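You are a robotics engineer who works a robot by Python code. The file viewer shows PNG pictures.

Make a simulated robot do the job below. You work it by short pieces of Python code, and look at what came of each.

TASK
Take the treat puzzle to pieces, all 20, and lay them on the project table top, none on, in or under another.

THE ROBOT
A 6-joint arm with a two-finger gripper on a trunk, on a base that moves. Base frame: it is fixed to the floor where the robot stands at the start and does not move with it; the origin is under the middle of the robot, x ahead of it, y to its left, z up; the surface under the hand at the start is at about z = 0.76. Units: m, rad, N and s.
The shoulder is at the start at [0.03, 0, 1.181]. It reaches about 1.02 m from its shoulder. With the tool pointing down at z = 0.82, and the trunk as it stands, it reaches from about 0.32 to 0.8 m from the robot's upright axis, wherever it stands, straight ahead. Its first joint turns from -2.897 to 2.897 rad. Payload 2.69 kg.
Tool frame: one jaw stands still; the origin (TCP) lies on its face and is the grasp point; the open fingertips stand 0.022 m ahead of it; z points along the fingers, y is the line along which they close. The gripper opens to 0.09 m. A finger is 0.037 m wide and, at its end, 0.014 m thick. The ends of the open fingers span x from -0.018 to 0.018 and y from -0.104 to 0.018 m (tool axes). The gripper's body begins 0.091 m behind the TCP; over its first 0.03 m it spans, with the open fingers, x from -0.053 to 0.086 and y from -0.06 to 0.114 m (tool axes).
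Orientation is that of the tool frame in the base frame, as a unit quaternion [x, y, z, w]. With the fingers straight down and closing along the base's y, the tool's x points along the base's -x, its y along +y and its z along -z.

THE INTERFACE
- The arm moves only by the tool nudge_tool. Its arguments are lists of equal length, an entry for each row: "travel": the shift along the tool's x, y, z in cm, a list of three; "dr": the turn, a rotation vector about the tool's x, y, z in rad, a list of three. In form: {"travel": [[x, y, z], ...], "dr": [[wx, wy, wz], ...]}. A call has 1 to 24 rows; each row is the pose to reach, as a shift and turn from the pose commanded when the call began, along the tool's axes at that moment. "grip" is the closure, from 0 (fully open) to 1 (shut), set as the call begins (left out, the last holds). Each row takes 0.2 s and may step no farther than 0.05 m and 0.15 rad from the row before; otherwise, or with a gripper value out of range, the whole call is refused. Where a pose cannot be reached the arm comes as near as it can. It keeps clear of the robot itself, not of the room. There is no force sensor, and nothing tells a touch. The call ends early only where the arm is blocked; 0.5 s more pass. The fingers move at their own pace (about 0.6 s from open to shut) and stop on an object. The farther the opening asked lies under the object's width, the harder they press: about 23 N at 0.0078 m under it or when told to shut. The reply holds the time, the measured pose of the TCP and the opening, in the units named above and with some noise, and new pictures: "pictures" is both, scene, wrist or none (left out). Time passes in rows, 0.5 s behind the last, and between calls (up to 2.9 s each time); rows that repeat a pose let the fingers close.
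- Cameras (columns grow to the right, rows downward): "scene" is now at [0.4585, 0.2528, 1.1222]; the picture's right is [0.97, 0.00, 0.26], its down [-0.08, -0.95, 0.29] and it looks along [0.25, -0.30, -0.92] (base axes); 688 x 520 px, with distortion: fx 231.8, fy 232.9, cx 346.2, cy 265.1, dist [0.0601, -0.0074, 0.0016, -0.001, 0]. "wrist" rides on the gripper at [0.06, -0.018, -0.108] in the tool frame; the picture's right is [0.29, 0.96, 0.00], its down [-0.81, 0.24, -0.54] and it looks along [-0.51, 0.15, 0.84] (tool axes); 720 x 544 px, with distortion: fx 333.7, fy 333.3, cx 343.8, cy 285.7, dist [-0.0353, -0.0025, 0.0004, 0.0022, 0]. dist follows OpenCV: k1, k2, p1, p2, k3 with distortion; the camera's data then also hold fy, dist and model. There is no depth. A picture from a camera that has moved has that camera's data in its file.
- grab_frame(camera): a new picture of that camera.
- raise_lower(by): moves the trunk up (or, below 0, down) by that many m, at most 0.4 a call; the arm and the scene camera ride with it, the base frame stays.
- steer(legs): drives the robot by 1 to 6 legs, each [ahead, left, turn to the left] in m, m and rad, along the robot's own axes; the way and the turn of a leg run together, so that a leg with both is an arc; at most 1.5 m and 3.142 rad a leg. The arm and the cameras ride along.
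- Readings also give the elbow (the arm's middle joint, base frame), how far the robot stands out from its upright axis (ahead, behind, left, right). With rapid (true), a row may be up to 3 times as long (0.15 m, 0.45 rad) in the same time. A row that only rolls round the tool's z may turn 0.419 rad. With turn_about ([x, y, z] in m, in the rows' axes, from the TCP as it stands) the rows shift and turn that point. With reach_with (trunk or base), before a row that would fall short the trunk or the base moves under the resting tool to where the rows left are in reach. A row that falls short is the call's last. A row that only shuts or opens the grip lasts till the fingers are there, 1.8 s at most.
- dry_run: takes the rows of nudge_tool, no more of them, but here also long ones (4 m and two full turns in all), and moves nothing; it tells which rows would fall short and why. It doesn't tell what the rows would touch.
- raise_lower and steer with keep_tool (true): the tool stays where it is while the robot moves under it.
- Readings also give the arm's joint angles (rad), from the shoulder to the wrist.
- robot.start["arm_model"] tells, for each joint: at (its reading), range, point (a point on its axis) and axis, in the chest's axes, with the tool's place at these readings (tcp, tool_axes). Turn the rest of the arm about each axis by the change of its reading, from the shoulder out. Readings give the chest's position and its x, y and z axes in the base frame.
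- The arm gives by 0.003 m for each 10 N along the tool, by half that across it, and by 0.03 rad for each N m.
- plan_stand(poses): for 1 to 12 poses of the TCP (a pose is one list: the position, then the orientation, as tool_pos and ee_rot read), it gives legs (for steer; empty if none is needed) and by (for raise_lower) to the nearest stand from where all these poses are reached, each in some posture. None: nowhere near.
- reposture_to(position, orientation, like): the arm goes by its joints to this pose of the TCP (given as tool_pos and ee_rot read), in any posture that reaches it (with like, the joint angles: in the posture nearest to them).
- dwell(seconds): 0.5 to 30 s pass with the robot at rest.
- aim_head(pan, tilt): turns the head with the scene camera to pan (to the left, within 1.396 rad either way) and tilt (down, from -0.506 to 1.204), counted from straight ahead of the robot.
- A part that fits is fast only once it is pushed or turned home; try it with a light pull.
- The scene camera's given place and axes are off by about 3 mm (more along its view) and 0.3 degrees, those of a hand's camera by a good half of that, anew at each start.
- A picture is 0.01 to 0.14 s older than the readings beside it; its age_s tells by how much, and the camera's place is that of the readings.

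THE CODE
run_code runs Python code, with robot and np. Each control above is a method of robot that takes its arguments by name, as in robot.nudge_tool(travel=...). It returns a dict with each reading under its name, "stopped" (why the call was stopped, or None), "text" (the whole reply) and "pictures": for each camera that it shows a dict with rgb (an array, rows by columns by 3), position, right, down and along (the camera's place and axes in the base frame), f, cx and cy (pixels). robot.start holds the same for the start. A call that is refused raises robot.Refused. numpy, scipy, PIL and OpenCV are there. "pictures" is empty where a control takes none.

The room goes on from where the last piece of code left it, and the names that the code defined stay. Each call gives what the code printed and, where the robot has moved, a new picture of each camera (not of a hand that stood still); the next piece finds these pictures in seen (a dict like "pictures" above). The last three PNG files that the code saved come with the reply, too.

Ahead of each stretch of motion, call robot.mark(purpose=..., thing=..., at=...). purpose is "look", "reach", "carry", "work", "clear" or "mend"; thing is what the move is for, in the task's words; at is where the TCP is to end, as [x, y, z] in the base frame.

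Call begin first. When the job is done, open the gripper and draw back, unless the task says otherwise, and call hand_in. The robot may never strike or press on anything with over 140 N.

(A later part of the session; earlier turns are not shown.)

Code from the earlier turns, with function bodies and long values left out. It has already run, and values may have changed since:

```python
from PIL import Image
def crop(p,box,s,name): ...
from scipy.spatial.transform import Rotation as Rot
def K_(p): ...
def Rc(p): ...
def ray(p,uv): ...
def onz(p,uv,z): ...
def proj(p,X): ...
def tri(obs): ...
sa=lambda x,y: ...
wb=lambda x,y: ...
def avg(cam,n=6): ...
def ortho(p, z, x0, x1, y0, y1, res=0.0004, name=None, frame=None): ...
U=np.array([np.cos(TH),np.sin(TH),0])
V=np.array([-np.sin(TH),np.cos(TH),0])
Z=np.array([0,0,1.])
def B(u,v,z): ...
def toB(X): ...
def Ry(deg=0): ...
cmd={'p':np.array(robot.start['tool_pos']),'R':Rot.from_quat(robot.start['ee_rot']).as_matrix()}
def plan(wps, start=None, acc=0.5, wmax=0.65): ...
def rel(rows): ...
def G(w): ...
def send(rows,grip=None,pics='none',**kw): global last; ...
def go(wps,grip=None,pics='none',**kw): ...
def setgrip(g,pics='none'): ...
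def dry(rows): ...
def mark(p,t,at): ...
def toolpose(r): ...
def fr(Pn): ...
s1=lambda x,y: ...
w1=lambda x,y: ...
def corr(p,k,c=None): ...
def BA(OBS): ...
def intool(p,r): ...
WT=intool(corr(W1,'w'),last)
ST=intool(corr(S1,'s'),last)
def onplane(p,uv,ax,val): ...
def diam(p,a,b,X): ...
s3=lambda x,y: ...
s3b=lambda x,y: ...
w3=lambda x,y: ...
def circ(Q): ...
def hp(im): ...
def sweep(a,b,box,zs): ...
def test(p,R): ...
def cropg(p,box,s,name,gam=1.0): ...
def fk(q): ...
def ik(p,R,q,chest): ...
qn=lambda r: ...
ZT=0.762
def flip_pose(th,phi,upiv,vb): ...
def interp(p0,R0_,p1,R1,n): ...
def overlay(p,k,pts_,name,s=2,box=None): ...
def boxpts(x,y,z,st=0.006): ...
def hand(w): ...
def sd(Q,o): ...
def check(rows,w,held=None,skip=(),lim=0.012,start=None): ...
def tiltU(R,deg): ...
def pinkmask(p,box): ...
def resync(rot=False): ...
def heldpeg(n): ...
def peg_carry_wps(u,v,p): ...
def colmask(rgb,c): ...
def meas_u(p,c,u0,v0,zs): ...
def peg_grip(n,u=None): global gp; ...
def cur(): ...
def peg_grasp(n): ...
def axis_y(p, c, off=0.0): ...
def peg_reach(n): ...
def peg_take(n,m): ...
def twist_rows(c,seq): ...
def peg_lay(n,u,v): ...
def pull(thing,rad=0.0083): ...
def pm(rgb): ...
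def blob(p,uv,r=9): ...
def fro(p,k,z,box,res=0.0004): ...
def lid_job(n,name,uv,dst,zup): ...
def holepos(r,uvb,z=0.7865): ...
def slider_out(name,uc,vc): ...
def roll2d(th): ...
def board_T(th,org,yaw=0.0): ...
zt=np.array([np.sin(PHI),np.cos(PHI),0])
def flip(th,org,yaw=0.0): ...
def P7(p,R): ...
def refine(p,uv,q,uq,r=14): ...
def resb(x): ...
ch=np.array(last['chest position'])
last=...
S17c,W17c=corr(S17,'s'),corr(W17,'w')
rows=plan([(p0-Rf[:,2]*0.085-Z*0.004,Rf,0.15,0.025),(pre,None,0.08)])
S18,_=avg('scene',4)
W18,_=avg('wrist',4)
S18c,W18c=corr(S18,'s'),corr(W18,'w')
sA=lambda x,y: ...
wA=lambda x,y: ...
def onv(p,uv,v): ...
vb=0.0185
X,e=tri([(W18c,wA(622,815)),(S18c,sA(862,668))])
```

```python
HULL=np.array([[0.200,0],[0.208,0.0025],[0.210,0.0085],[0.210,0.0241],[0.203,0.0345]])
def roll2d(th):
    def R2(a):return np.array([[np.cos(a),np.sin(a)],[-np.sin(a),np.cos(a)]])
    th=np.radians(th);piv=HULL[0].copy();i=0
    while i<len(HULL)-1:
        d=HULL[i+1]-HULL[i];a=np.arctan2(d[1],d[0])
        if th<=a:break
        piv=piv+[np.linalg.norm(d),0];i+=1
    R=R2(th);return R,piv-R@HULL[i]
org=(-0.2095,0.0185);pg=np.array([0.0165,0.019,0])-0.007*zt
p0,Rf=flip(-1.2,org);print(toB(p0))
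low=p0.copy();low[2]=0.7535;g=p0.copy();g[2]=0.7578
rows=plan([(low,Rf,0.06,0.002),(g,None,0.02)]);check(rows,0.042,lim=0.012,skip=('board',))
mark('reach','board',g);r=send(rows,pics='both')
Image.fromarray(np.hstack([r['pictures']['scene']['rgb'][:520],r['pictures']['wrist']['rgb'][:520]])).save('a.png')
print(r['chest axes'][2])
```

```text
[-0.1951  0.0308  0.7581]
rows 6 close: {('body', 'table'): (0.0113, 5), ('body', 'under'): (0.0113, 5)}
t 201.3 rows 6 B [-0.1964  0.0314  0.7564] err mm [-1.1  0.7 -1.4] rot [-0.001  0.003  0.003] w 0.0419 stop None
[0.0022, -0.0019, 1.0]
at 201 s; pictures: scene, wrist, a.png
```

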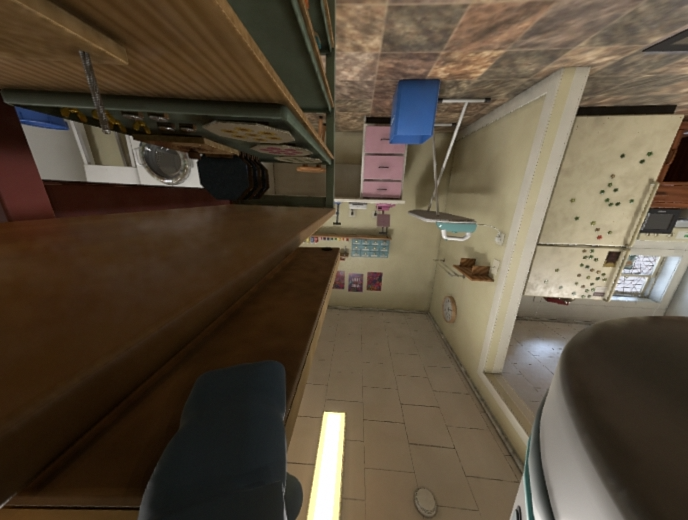

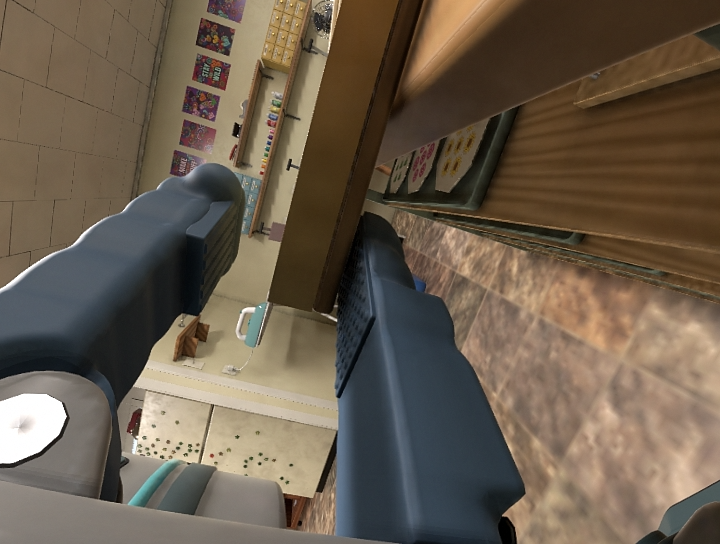

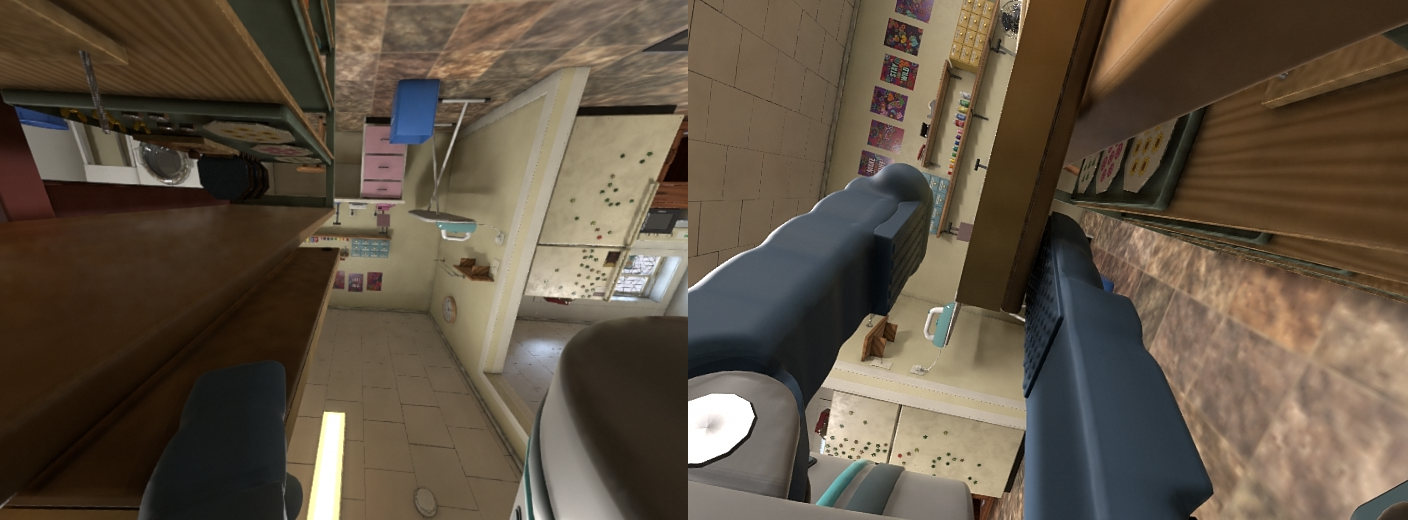

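```python
r=send([(cmd['p']+Z*0.0015,cmd['R'])]*2,grip=1.0,pics='both');print(r['chest axes'][2])
Sg,Wg=r['pictures']['scene'],r['pictures']['wrist']
assert 0.02<r['grip_width']<0.028
mark('work','board',flip(140,org)[0])
r=send([flip(th,org) for th in (0.5,3,7,12,17,21,24,25)]);print(r['chest axes'][2])
Image.fromarray(np.hstack([Sg['rgb'][:520],Wg['rgb'][:520]])).save('a.png')
```

```text
t 202.2 rows 2 B [-0.1947  0.0305  0.7592] err mm [ 0.4 -0.4 -0.1] rot [0.004 0.006 0.002] w 0.0249 stop None
[0.0021, -0.0019, 1.0]
t 204.3 rows 8 B [-0.1773  0.0299  0.8422] err mm [ 0.2 -1.   0.6] rot [-0.001  0.007  0.002] w 0.0249 stop None
[0.0023, -0.002, 1.0]
at 204 s; pictures: scene, wrist, a.png
```

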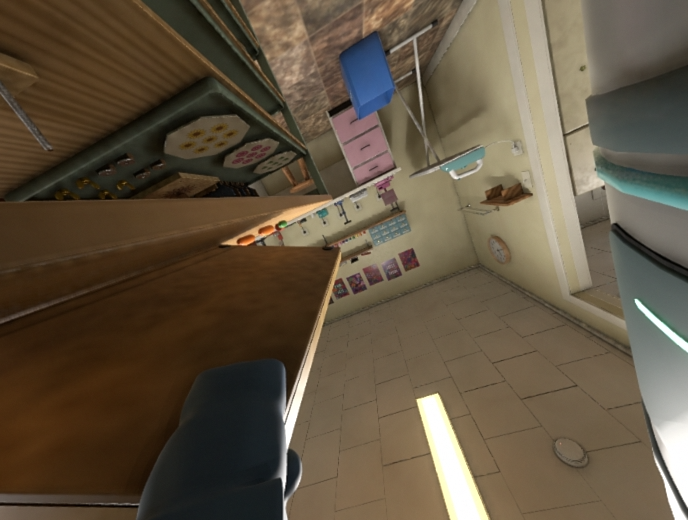

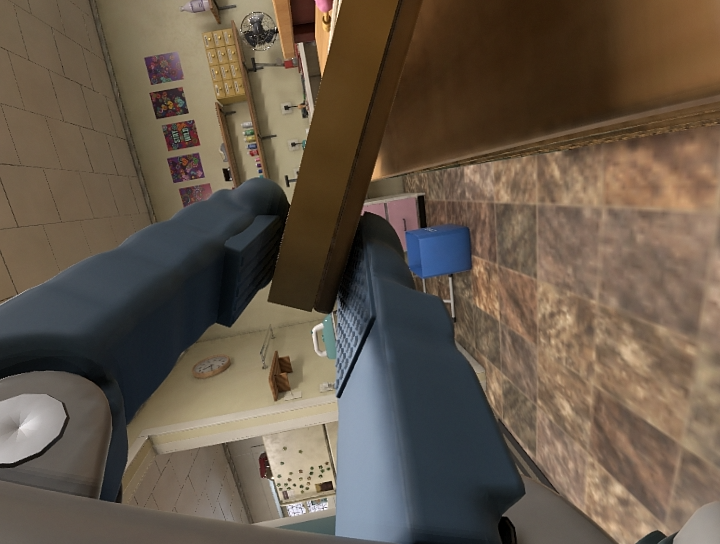

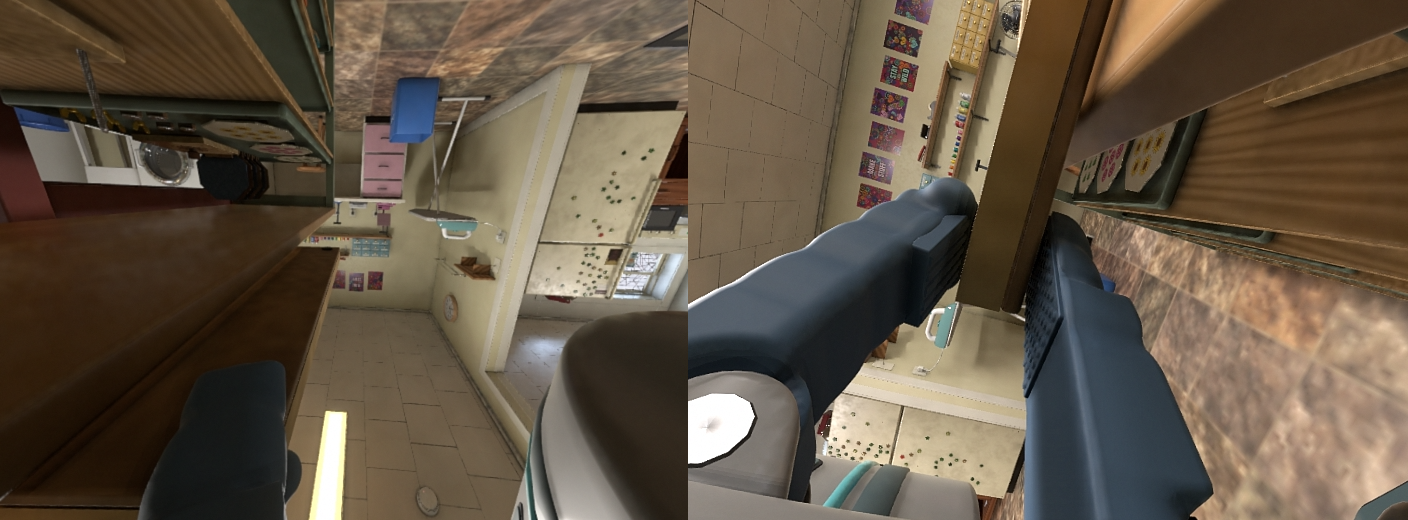

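```python
Sn,Wn=seen['scene'],seen['wrist']
def gm(a,g=0.6):return (255*(a/255.)**g).astype(np.uint8)
a=Image.fromarray(gm(np.hstack([Wg['rgb'][0:330,250:450],Wn['rgb'][0:330,250:450]])));a.resize((a.width*4,a.height*4),Image.BICUBIC).save('a.png')
a=Image.fromarray(gm(np.hstack([Sg['rgb'][200:520,0:360],Sn['rgb'][200:520,0:360]]),0.5));a.resize((int(a.width*2.5),int(a.height*2.5)),Image.BICUBIC).save('b.png')
```

```text
at 204 s; pictures: a.png, b.png
```

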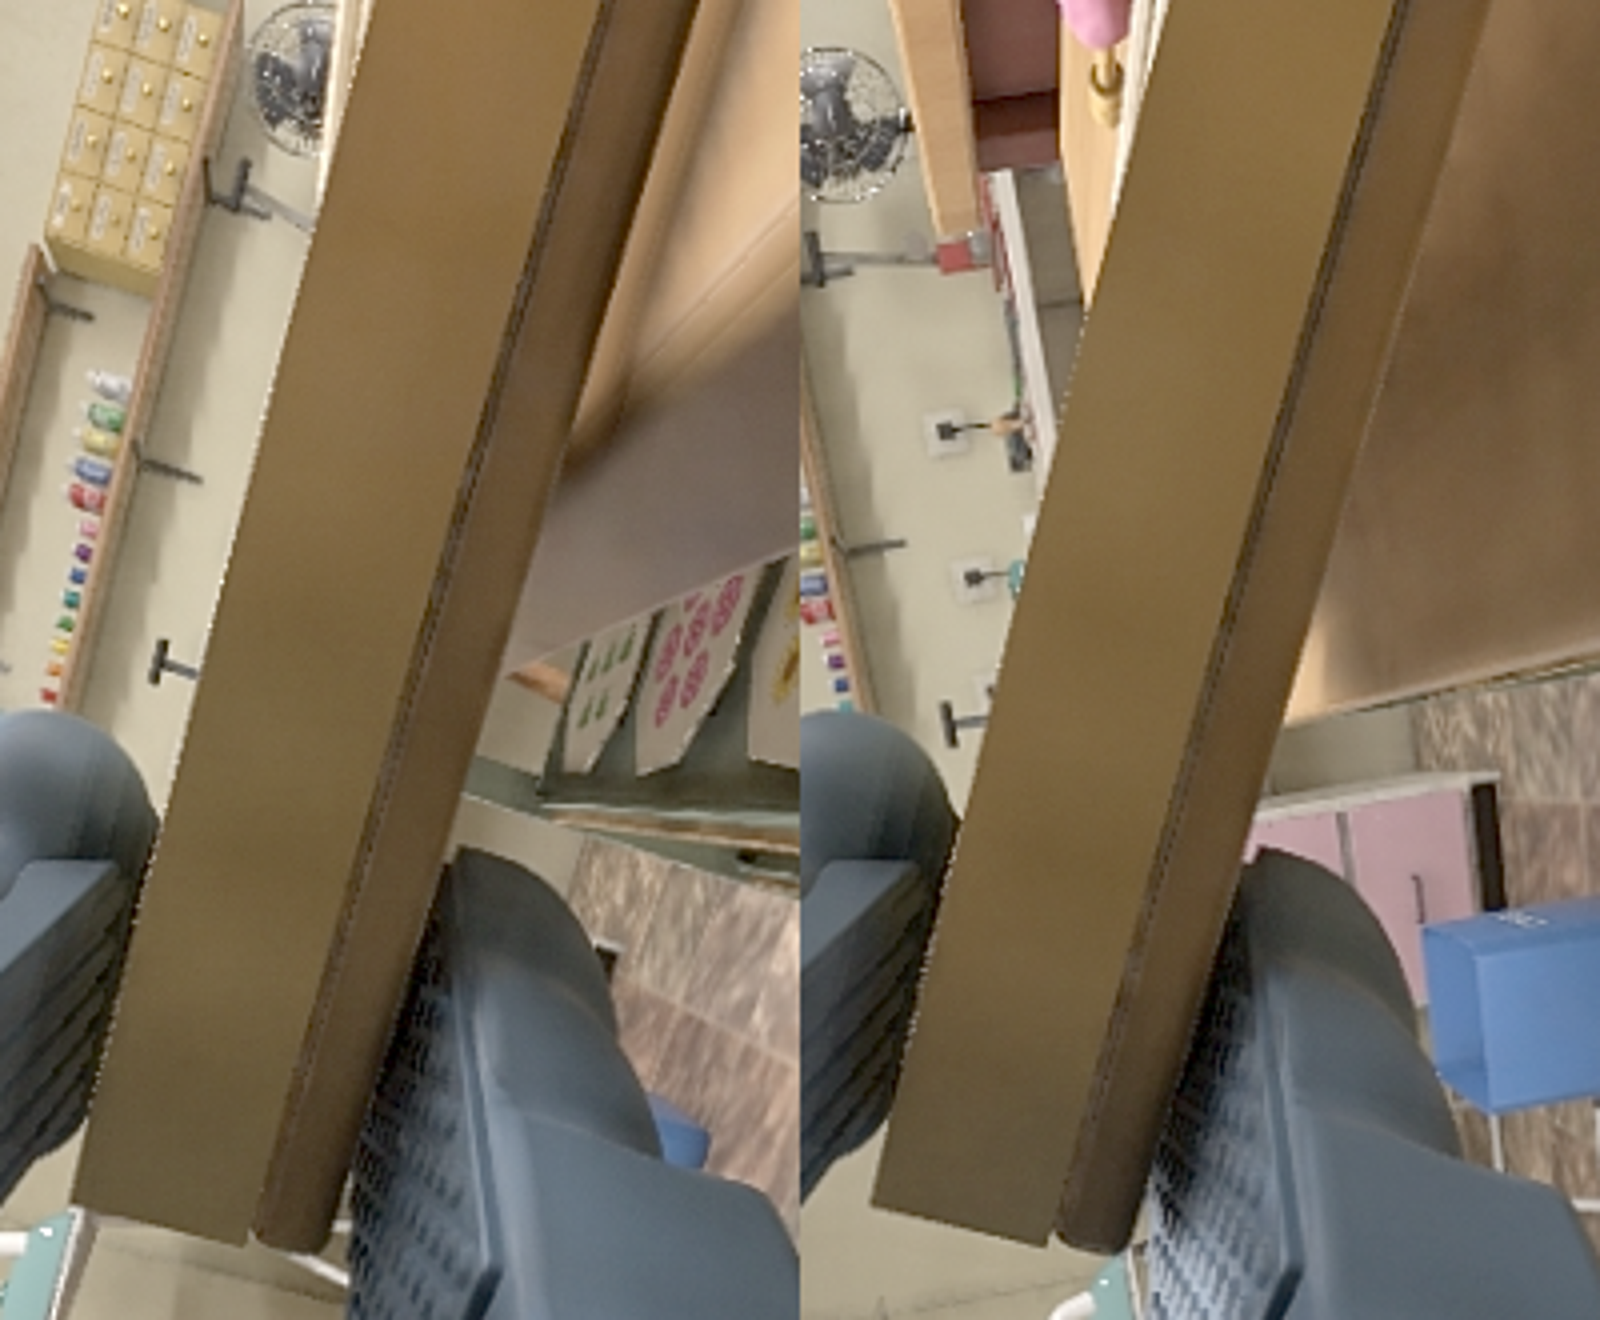

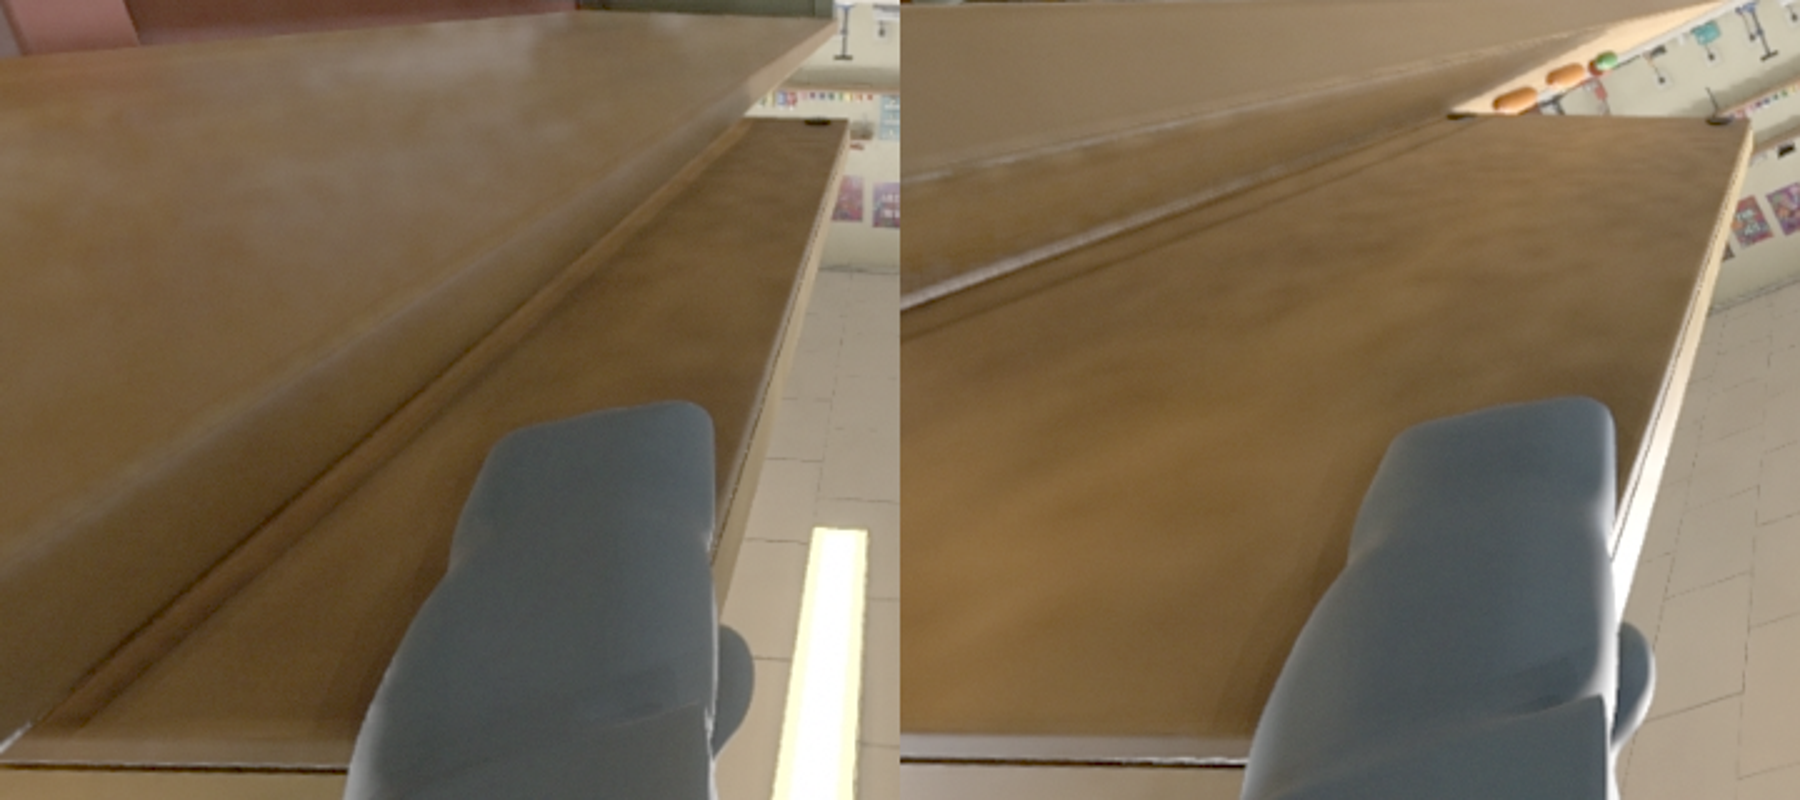

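```python
ths=[27,31,37,44,51,58,65,72,78,84,89,93,95]
rows=[flip(th,org) for th in ths]
r=send(rows);print(r['chest axes'][2],r['joint angles'])
```

```text
t 207.4 rows 13 B [0.0147 0.031  0.959 ] err mm [ 0.9  0.1 -0. ] rot [0.001 0.005 0.   ] w 0.0249 stop None
[0.0034, -0.0016, 1.0] [0.518, 0.953, 0.0, 1.913, -2.018, -1.367, 0.356]
at 207 s; pictures: scene, wrist
```

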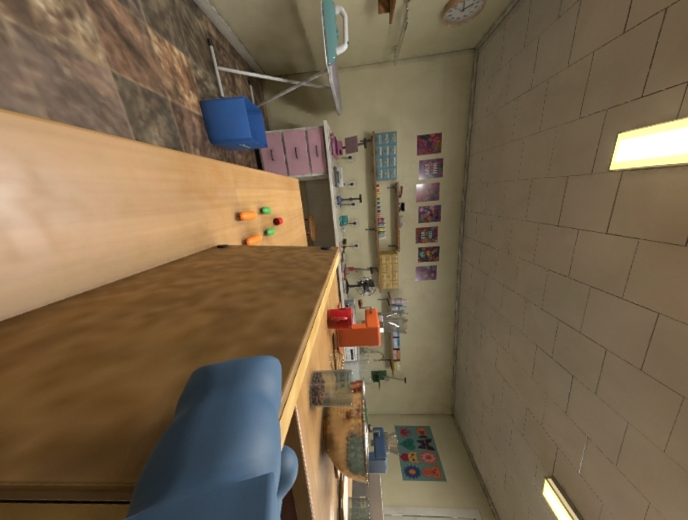

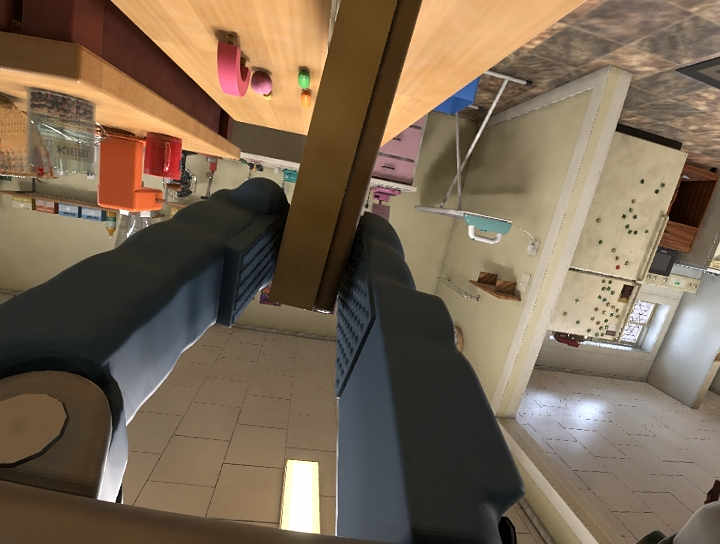

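```python
ths=[97,101,106,111,115,119,123,127,131,135,139,143,147,149,150]
rows=[flip(th,org) for th in ths];dry(rows)
r=send(rows,pics='wrist');print(r['chest axes'][2],r['joint angles'])
Image.fromarray(r['pictures']['wrist']['rgb']).save('a.png')
```

```text
every row is in reach
t 210.8 rows 15 B [0.1799 0.0312 0.8844] err mm [ 0.5  0.2 -1.8] rot [-0.003  0.005  0.002] w 0.0249 stop None
[0.0045, -0.0017, 1.0] [0.412, 1.543, 0.0, 0.78, -2.053, -1.822, 1.785]
at 211 s; pictures: scene, wrist, a.png
```

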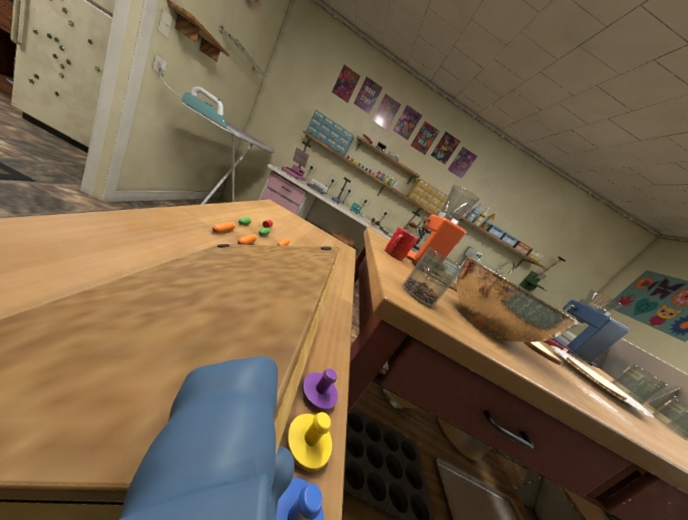

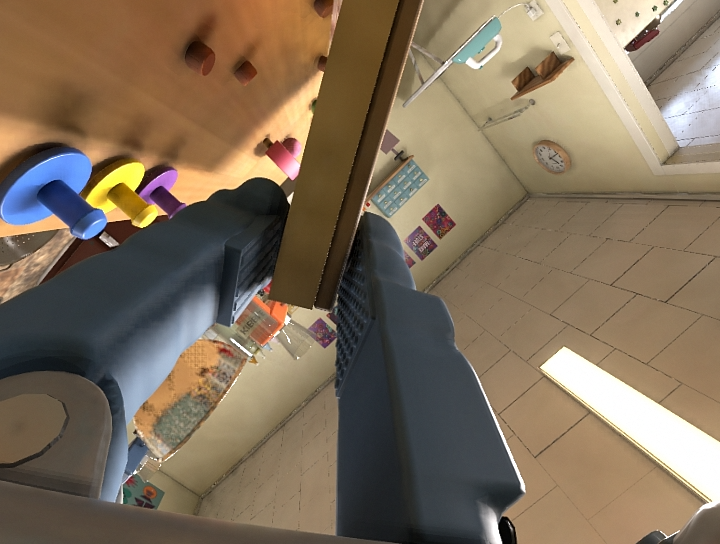

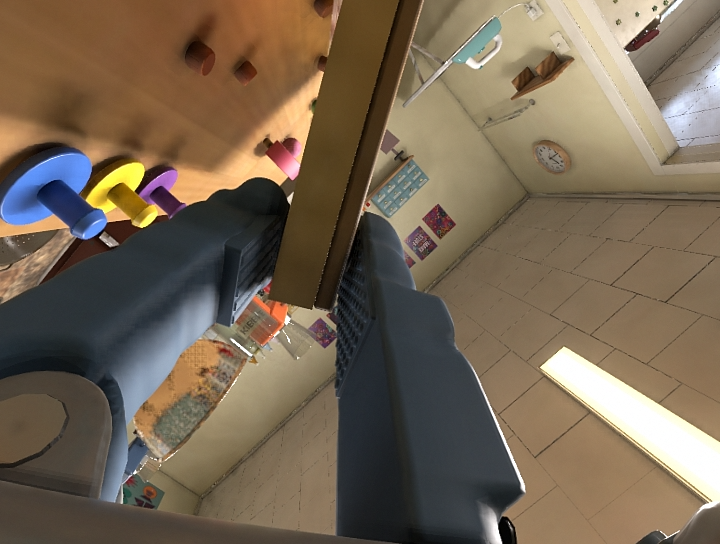

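```python
W19,_=avg('wrist',4);S19=seen['scene'];W19c=corr(W19,'w')
cropg(W19,(100,0,380,210),5,'a.png',0.6)
for q in [(200,58),(245,70),(323,7),(323,63)]:print(toB(onz(W19c,q,ZT+0.005)))
im=ortho(W19c,ZT+0.004,-0.05,0.30,-0.08,0.45,0.0005,frame=fr);Image.fromarray(gm(im)).save('b.png')
```

```text
[0.1627 0.1093 0.767 ]
[0.1445 0.1653 0.767 ]
[0.0694 0.1933 0.767 ]
[0.0646 0.3116 0.767 ]
at 211 s; pictures: a.png, b.png
```

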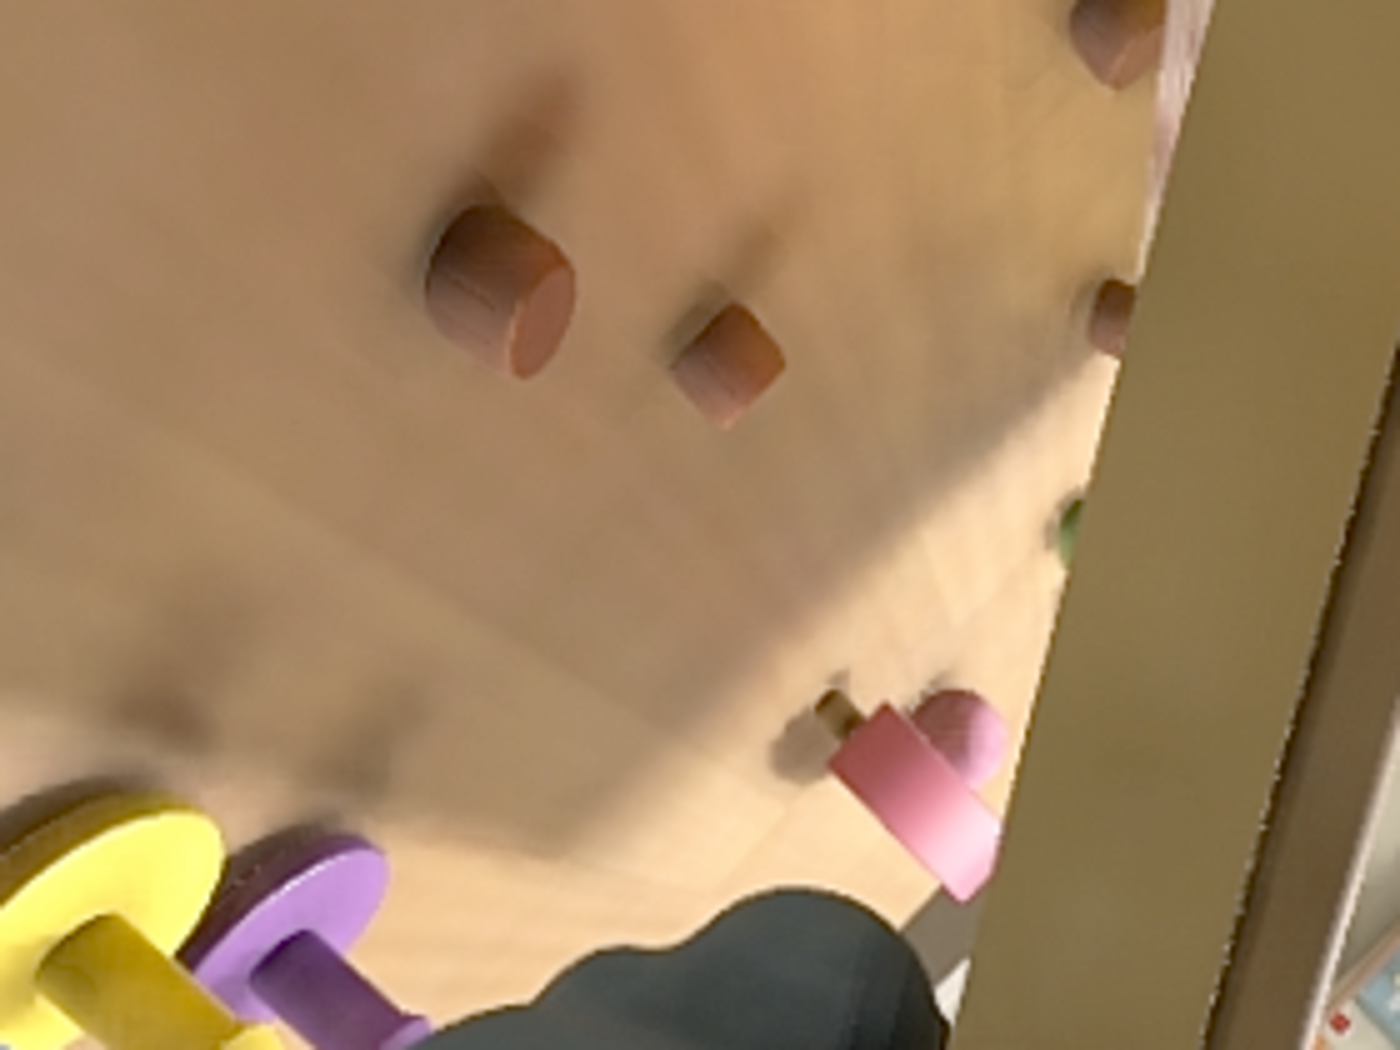

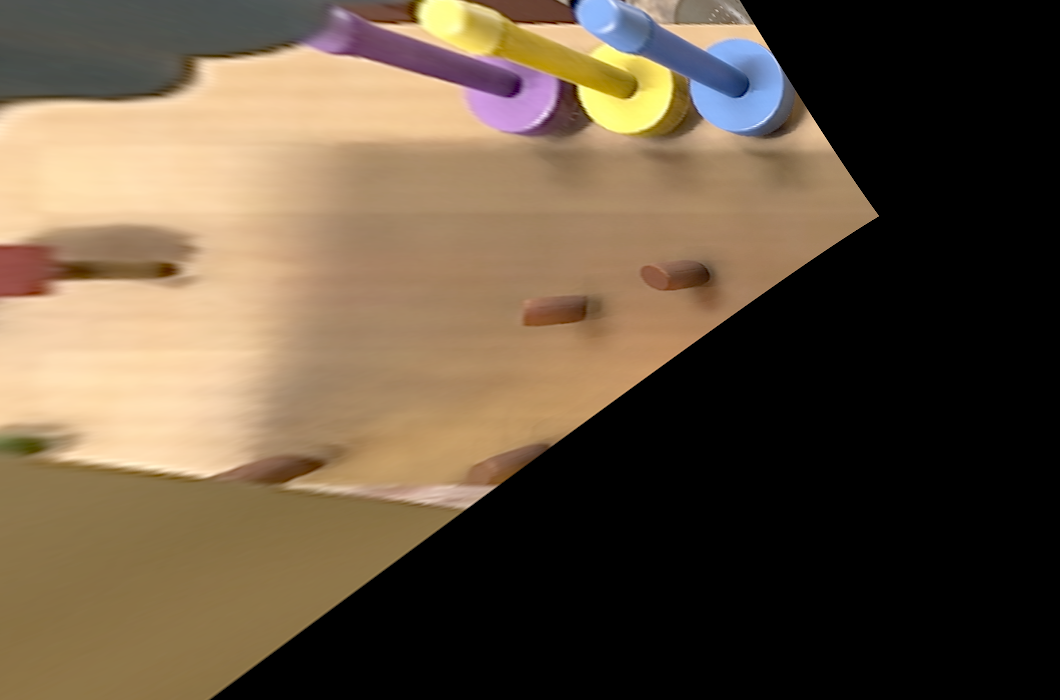

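```python
def cam_at(p,R,T):
    q=dict(T);q['position']=p+R@T['position']
    for k in('right','down','along'):q[k]=R@T[k]
    return q
for th in (90,105,120,130,140,150,155,158):
    q=cam_at(*flip(th,org),WT);print(th,proj(q,[B(u,v,ZT+0.006) for u,v in((0.14,0.052),(0.155,0.052),(0.17,0.052))]).round(0).tolist())
```

```text
90 [[184.0, -144.0], [201.0, -53.0], [249.0, 79.0]]
105 [[111.0, -226.0], [84.0, -204.0], [64.0, -174.0]]
120 [[102.0, -188.0], [63.0, -172.0], [26.0, -155.0]]
130 [[121.0, -141.0], [82.0, -121.0], [45.0, -99.0]]
140 [[151.0, -94.0], [116.0, -67.0], [83.0, -40.0]]
150 [[189.0, -51.0], [160.0, -18.0], [132.0, 14.0]]
155 [[210.0, -32.0], [184.0, 3.0], [160.0, 38.0]]
158 [[224.0, -21.0], [200.0, 15.0], [177.0, 51.0]]
at 211 s; pictures: none, as the robot has not moved
```

```python
rows=[flip(th,org) for th in (152.5,155.5)];dry(rows);check(rows,0.025,lim=0.02,skip=('board','rails'))
r=send(rows)
cropg(robot.grab_frame(camera='wrist')['pictures']['wrist'],(80,0,380,210),4,'a.png',0.6)
```

```text
every row is in reach
rows 2 close: {}
t 211.5 rows 2 B [0.1915 0.03   0.8702] err mm [ 0.6 -1.  -1.4] rot [-0.002  0.006 -0.001] w 0.0249 stop None
at 212 s; pictures: scene, wrist, a.png
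```

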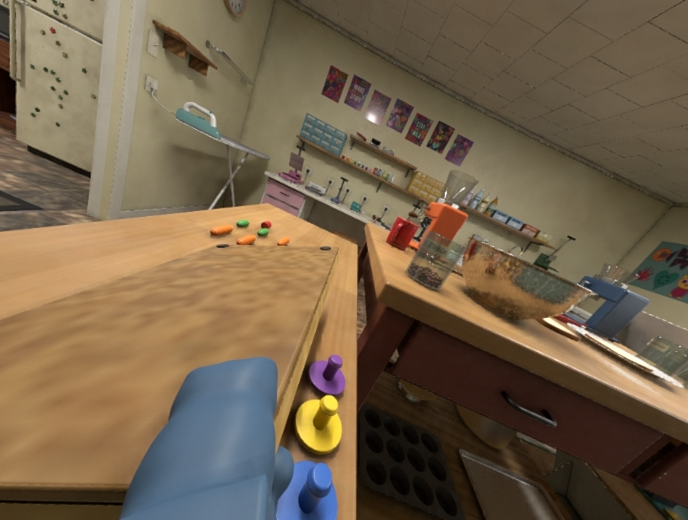

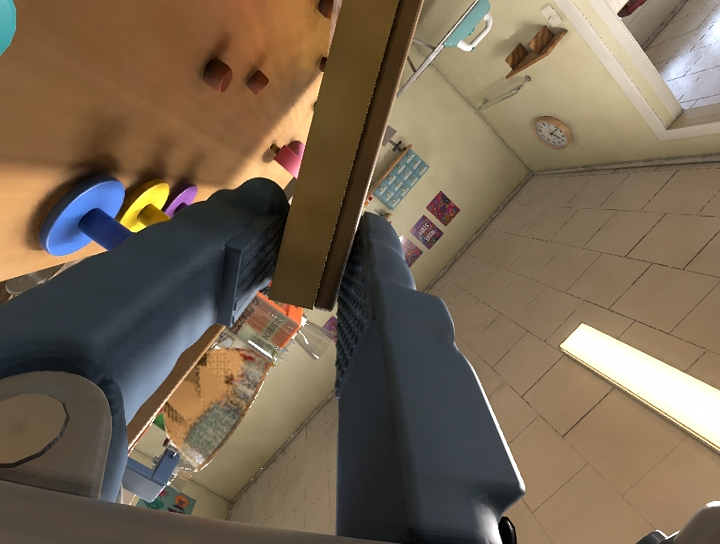

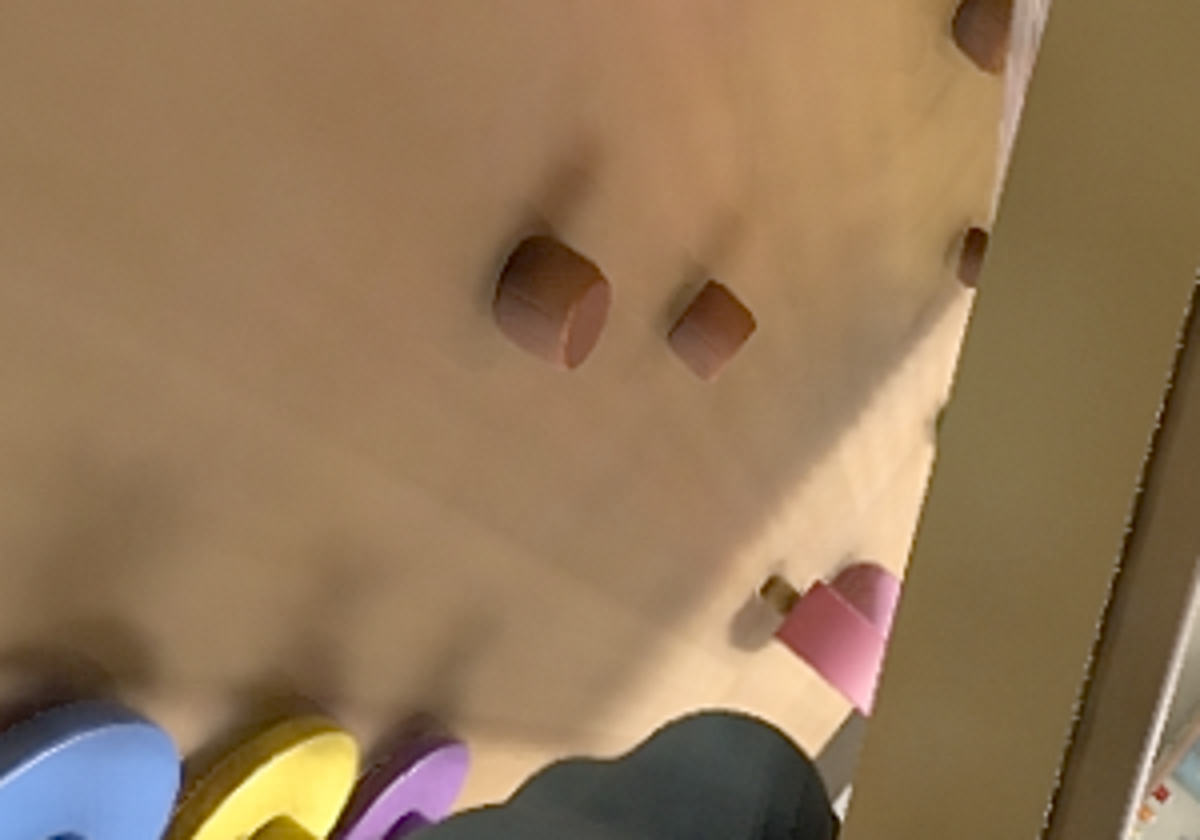

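```python
ths=[153,148,141,133,125,117,109,101,93,85,77,69,61,53,45,37,29,22,15,9,5,2,0,-1.3]
rows=[flip(th,org) for th in ths];dry(rows)
mark('work','board',rows[-1][0])
r=send(rows);print(r['chest axes'][2])
```

```text
every row is in reach
t 216.9 rows 24 B [-0.1971  0.0316  0.7591] err mm [-1.8  1.1  1.3] rot [0.007 0.006 0.   ] w 0.0249 stop None
[0.0022, -0.0019, 1.0]
at 217 s; pictures: scene, wrist
```

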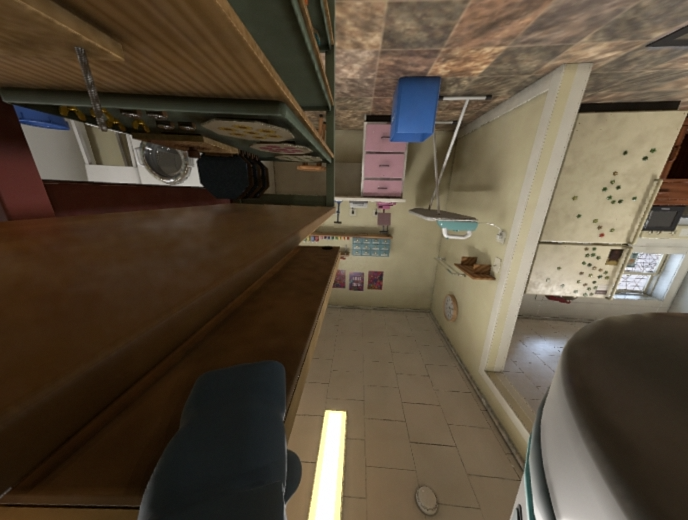

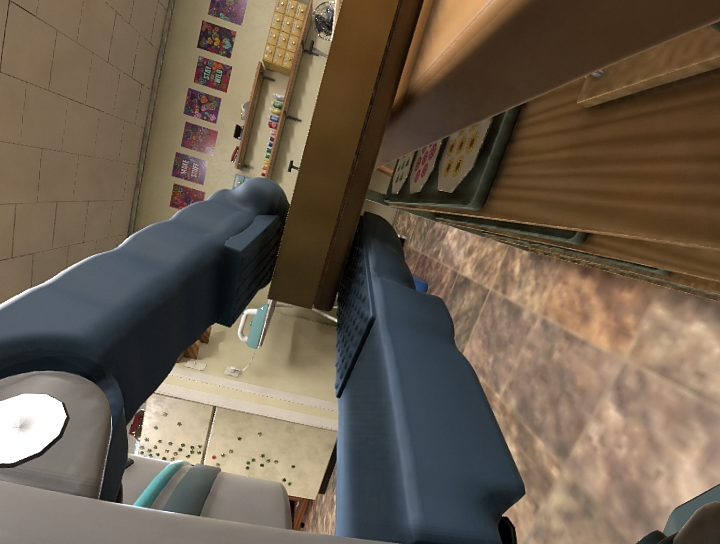

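```python
def Rth(th,phi):
    phi=np.radians(phi);z=np.cos(phi)*V+np.sin(phi)*U;y=-Z
    return Rot.from_rotvec(V*np.radians(th)).as_matrix()@np.array([np.cross(y,z),y,z]).T
sdir=(U-Z)/np.sqrt(2);ndir=(U+Z)/np.sqrt(2)
Rwd=Rth(45,115);corner=np.array([-0.0165,0,0.022])
edge=B(-0.2085,0.188,0.759)
pw_=edge+sdir*0.010-Rwd@corner-V*0.006;print('wedge tcp',toB(pw_))
pr=cmd['p']-Z*0.005;pback=pr-Rf[:,2]*0.06
def route():
    return [(pback,None,0.08,0.012),(B(-0.19,-0.04,0.86),Rth(25,30),0.2,0.04),(B(-0.04,0.08,0.90),Rth(52,75),0.2,0.05)]
def simq(rows,q,every=2):
    for i,(p,R) in enumerate(rows):
        q,e,js=ik(p,R,q,ch)
        if i%every==0 or e>1e-3 or i==len(rows)-1:print(i,toB(p).round(3),q.round(2),round(e,4),'wr',np.linalg.norm((js[4]-ch)[:2]).round(3))
    return q
ch=np.array(last['chest position'])
r1=plan(route(),start=(pr,cmd['R']));q1=simq(r1,qn(last));check(r1,0.045,lim=0.02,start=(pr,cmd['R']))
r2=plan([(B(-0.17,0.19,0.87),Rth(48,110),0.2,0.03),(pw_-U*0.04+Z*0.02,Rwd,0.15,0.015),(pw_-ndir*0.012,None,0.08)],start=r1[-1]);q2=simq(r2,q1);check(r2,0.06,lim=0.02,start=r1[-1])
dry([(pr,cmd['R'])]+r1[::2]+r2[::2]+[r2[-1]])
for nm,T in (('wrist',WT),('scene',ST)):
    q=cam_at(*r1[-1],T);print(nm,proj(q,[B(0.13,0.03,ZT),B(0.16,0.11,ZT),B(0.065,0.31,ZT),B(-0.175,0.055,0.78)]).round(0).tolist())
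```

```text
wedge tcp [-0.2205  0.1763  0.771 ]
0 [-0.199  0.02   0.753] [ 0.97  1.69  1.97 -2.01 -1.34 -2.06] 0.0 wr 0.264
2 [-0.208 -0.009  0.753] [ 1.08  1.67  1.94 -2.11 -1.32 -2.  ] 0.0 wr 0.278
4 [-0.21  -0.028  0.767] [ 1.14  1.62  1.99 -2.14 -1.29 -1.92] 0.0 wr 0.285
6 [-0.199 -0.035  0.818] [ 1.15  1.44  2.19 -2.02 -1.21 -1.78] 0.0 wr 0.278
8 [-0.179 -0.029  0.858] [ 1.09  1.27  2.38 -1.81 -1.15 -1.69] 0.0 wr 0.266
10 [-0.14  -0.     0.873] [ 0.86  1.16  2.55 -1.34 -1.2  -1.77] 0.0001 wr 0.238
11 [-0.12   0.016  0.879] [ 0.69  1.09  2.57 -1.09 -1.25 -1.73] 0.0293 wr 0.25
12 [-0.099  0.032  0.884] [ 0.5   1.01  2.57 -0.83 -1.27 -1.63] 0.0552 wr 0.269
13 [-0.079  0.049  0.89 ] [ 0.3   0.91  2.57 -0.59 -1.22 -1.49] 0.0654 wr 0.286
14 [-0.059  0.065  0.895] [ 0.13  0.81  2.57 -0.38 -1.08 -1.37] 0.0544 wr 0.3
15 [-0.045  0.076  0.899] [ 0.03  0.76  2.57 -0.24 -0.95 -1.32] 0.0338 wr 0.306
16 [-0.04  0.08  0.9 ] [-0.01  0.74  2.57 -0.19 -0.9  -1.31] 0.0234 wr 0.308
rows 17 close: {('fix', 'board'): (0.0047, 0), ('body', 'table'): (0.0151, 0), ('body', 'under'): (0.015, 0), ('mov', 'board'): (0.0044, 0)}
0 [-0.048  0.087  0.898] [-0.07  0.74  2.57 -0.09 -0.92 -1.32] 0.0342 wr 0.308
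1 [-0.067  0.103  0.894] [-0.24  0.76  2.57  0.16 -0.94 -1.34] 0.0495 wr 0.305
2 [-0.094  0.125  0.888] [-0.48  0.78  2.57  0.5  -0.92 -1.35] 0.0439 wr 0.3
3 [-0.12   0.148  0.881] [-0.71  0.81  2.57  0.85 -0.86 -1.41] 0.0105 wr 0.294
4 [-0.147  0.17   0.875] [-0.89  0.84  2.5   1.22 -0.8  -1.56] 0.0 wr 0.312
6 [-0.193  0.187  0.85 ] [-1.08  0.95  2.39  1.58 -0.79 -1.68] 0.0 wr 0.332
8 [-0.237  0.18   0.812] [-1.22  1.08  2.34  1.69 -0.78 -1.59] 0.0 wr 0.32
10 [-0.248  0.176  0.78 ] [-1.26  1.18  2.28  1.73 -0.78 -1.55] 0.0 wr 0.318
12 [-0.229  0.176  0.762] [-1.2   1.23  2.24  1.66 -0.8  -1.54] 0.0001 wr 0.323
rows 13 close: {('fix', 'board'): (0.0094, 8), ('mov', 'board'): (-0.0022, 12)}
would fall short: row 8, 9, 10, 11, 12, 13, 14, 15, 16, 17, 18 (row 8: joint 3 at its end (1 is at the shoulder); short by 0.048 m and 0.227 rad; another posture of the arm reaches the last pose; with reach_with the robot looks for a place from which the rows are in reach)
wrist [[321.0, -6.0], [276.0, 92.0], [303.0, 299.0], [743.0, 317.0]]
scene [[163.0, 323.0], [245.0, 315.0], [392.0, 253.0], [233.0, 98.0]]
at 217 s; pictures: scene, wrist
```

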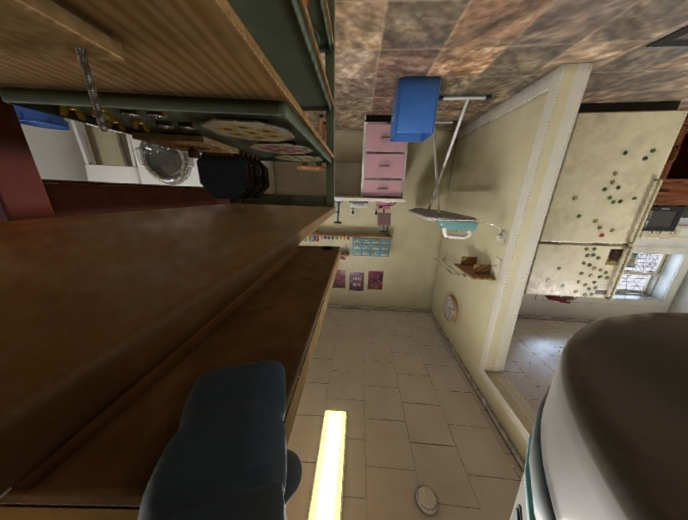

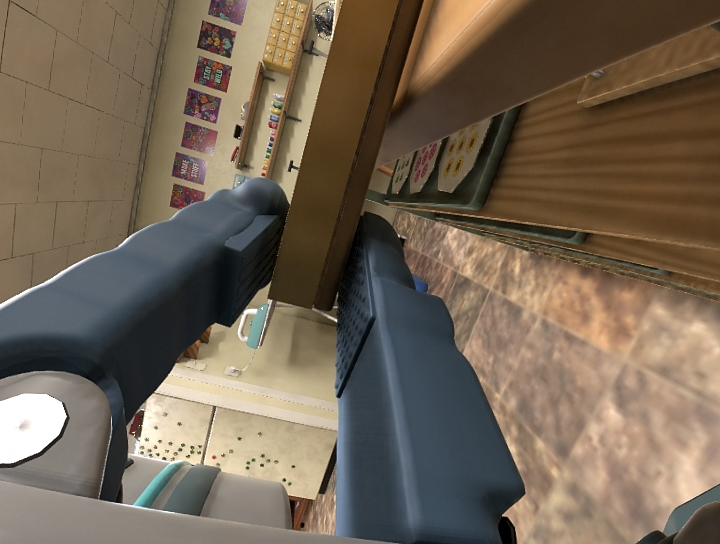

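```python
r1=plan([(pback,None,0.08,0.012),(B(-0.19,-0.035,0.86),Rth(25,22),0.2,0.05),(B(-0.04,-0.01,0.895),Rth(54,45),0.23,0.06),(B(0.035,0.085,0.90),Rth(59,85),0.2)],start=(pr,cmd['R']))
q1=simq(r1,qn(last),3);check(r1,0.045,lim=0.02,start=(pr,cmd['R']))
r2=plan([(B(-0.04,0.19,0.89),Rth(57,114),0.23,0.06),(B(-0.215,0.18,0.86),Rth(47,115),0.23,0.035),(pw_-U*0.035+Z*0.012,Rwd,0.15,0.012),(pw_-ndir*0.012,None,0.08)],start=r1[-1]);q2=simq(r2,q1,3);check(r2,0.09,lim=0.02,start=r1[-1])
dry([(pr,cmd['R'])]+r1[::2]+r2[::2]+[r2[-1]])
for nm,T in (('wrist',WT),('scene',ST)):
    q=cam_at(*r1[-1],T);print(nm,proj(q,[B(0.13,0.03,ZT),B(0.16,0.11,ZT),B(0.065,0.31,ZT),B(-0.175,0.055,0.78)]).round(0).tolist())
```

```text
0 [-0.199  0.02   0.753] [ 0.97  1.69  1.97 -2.01 -1.34 -2.06] 0.0 wr 0.264
3 [-0.212 -0.024  0.755] [ 1.12  1.66  1.94 -2.16 -1.31 -1.96] 0.0 wr 0.286
6 [-0.197 -0.032  0.825] [ 1.1   1.42  2.17 -2.07 -1.23 -1.69] 0.0 wr 0.295
9 [-0.137 -0.026  0.872] [ 0.93  1.16  2.34 -1.77 -1.16 -1.4 ] 0.0 wr 0.312
12 [-0.053 -0.005  0.891] [ 0.64  0.92  2.38 -1.41 -1.   -1.  ] 0.0001 wr 0.35
15 [-0.004  0.036  0.897] [ 0.29  0.75  2.44 -0.8  -0.75 -1.06] 0.0 wr 0.351
18 [0.032 0.081 0.9  ] [-0.06  0.69  2.36  0.   -0.46 -1.38] 0.0001 wr 0.39
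19 [0.035 0.085 0.9  ] [-0.09  0.69  2.34  0.11 -0.43 -1.45] 0.0 wr 0.397
rows 20 close: {('fix', 'board'): (0.0047, 0), ('body', 'table'): (0.0152, 0), ('body', 'under'): (0.015, 0), ('mov', 'board'): (0.0044, 0)}
0 [0.029 0.093 0.899] [-0.14  0.69  2.35  0.26 -0.44 -1.55] 0.0 wr 0.395
3 [-0.025  0.163  0.892] [-0.55  0.76  2.25  1.44 -0.61 -2.23] 0.0 wr 0.421
6 [-0.14   0.184  0.873] [-0.9   0.86  2.33  1.66 -0.77 -1.99] 0.0001 wr 0.372
9 [-0.233  0.178  0.825] [-1.2   1.04  2.35  1.74 -0.79 -1.65] 0.0 wr 0.324
12 [-0.238  0.176  0.769] [-1.23  1.21  2.26  1.69 -0.79 -1.54] 0.0 wr 0.32
13 [-0.229  0.176  0.762] [-1.2   1.23  2.24  1.66 -0.8  -1.54] 0.0002 wr 0.323
rows 14 close: {('fix', 'board'): (0.0113, 13), ('mov', 'board'): (0.019, 13)}
every row is in reach
wrist [[360.0, 64.0], [300.0, 160.0], [328.0, 371.0], [848.0, 357.0]]
scene [[183.0, 298.0], [274.0, 302.0], [451.0, 230.0], [477635385.0, 1161774332.0]]
at 217 s; pictures: scene, wrist
```

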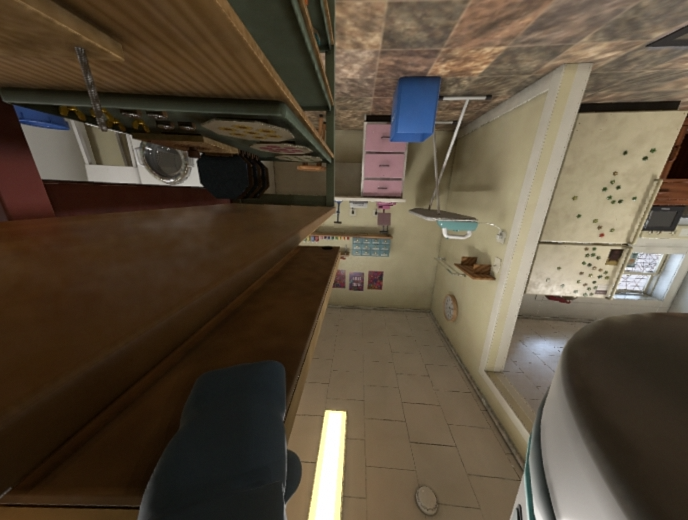

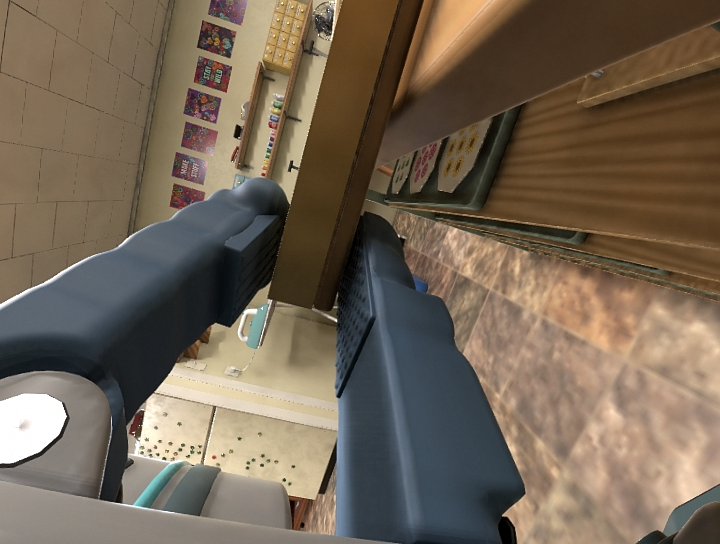

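```python
mark('clear','board',r1[-1][0])
send([(cmd['p']-Z*0.001,cmd['R']),(cmd['p']-Z*0.003,cmd['R']),(pr-Z*0.001,cmd['R'])],grip=0.0)
check(r1,0.09,lim=0.02)
r=send(r1);print(r['joint angles'])
```

```text
t 217.8 rows 3 B [-0.1948  0.0308  0.7516] err mm [ 0.3 -0.1 -0.2] rot [0.    0.001 0.003] w 0.0902 stop None
rows 20 close: {('fix', 'board'): (0.0047, 0), ('body', 'table'): (0.0152, 0), ('body', 'under'): (0.015, 0)}
t 223.4 rows 20 B [0.0341 0.0855 0.8995] err mm [-0.8  0.7 -0.5] rot [-0.002  0.002  0.002] w 0.0902 stop None
[-0.077, 0.677, 0.0, 2.351, 0.096, -0.433, -1.45]
at 223 s; pictures: scene, wrist
```

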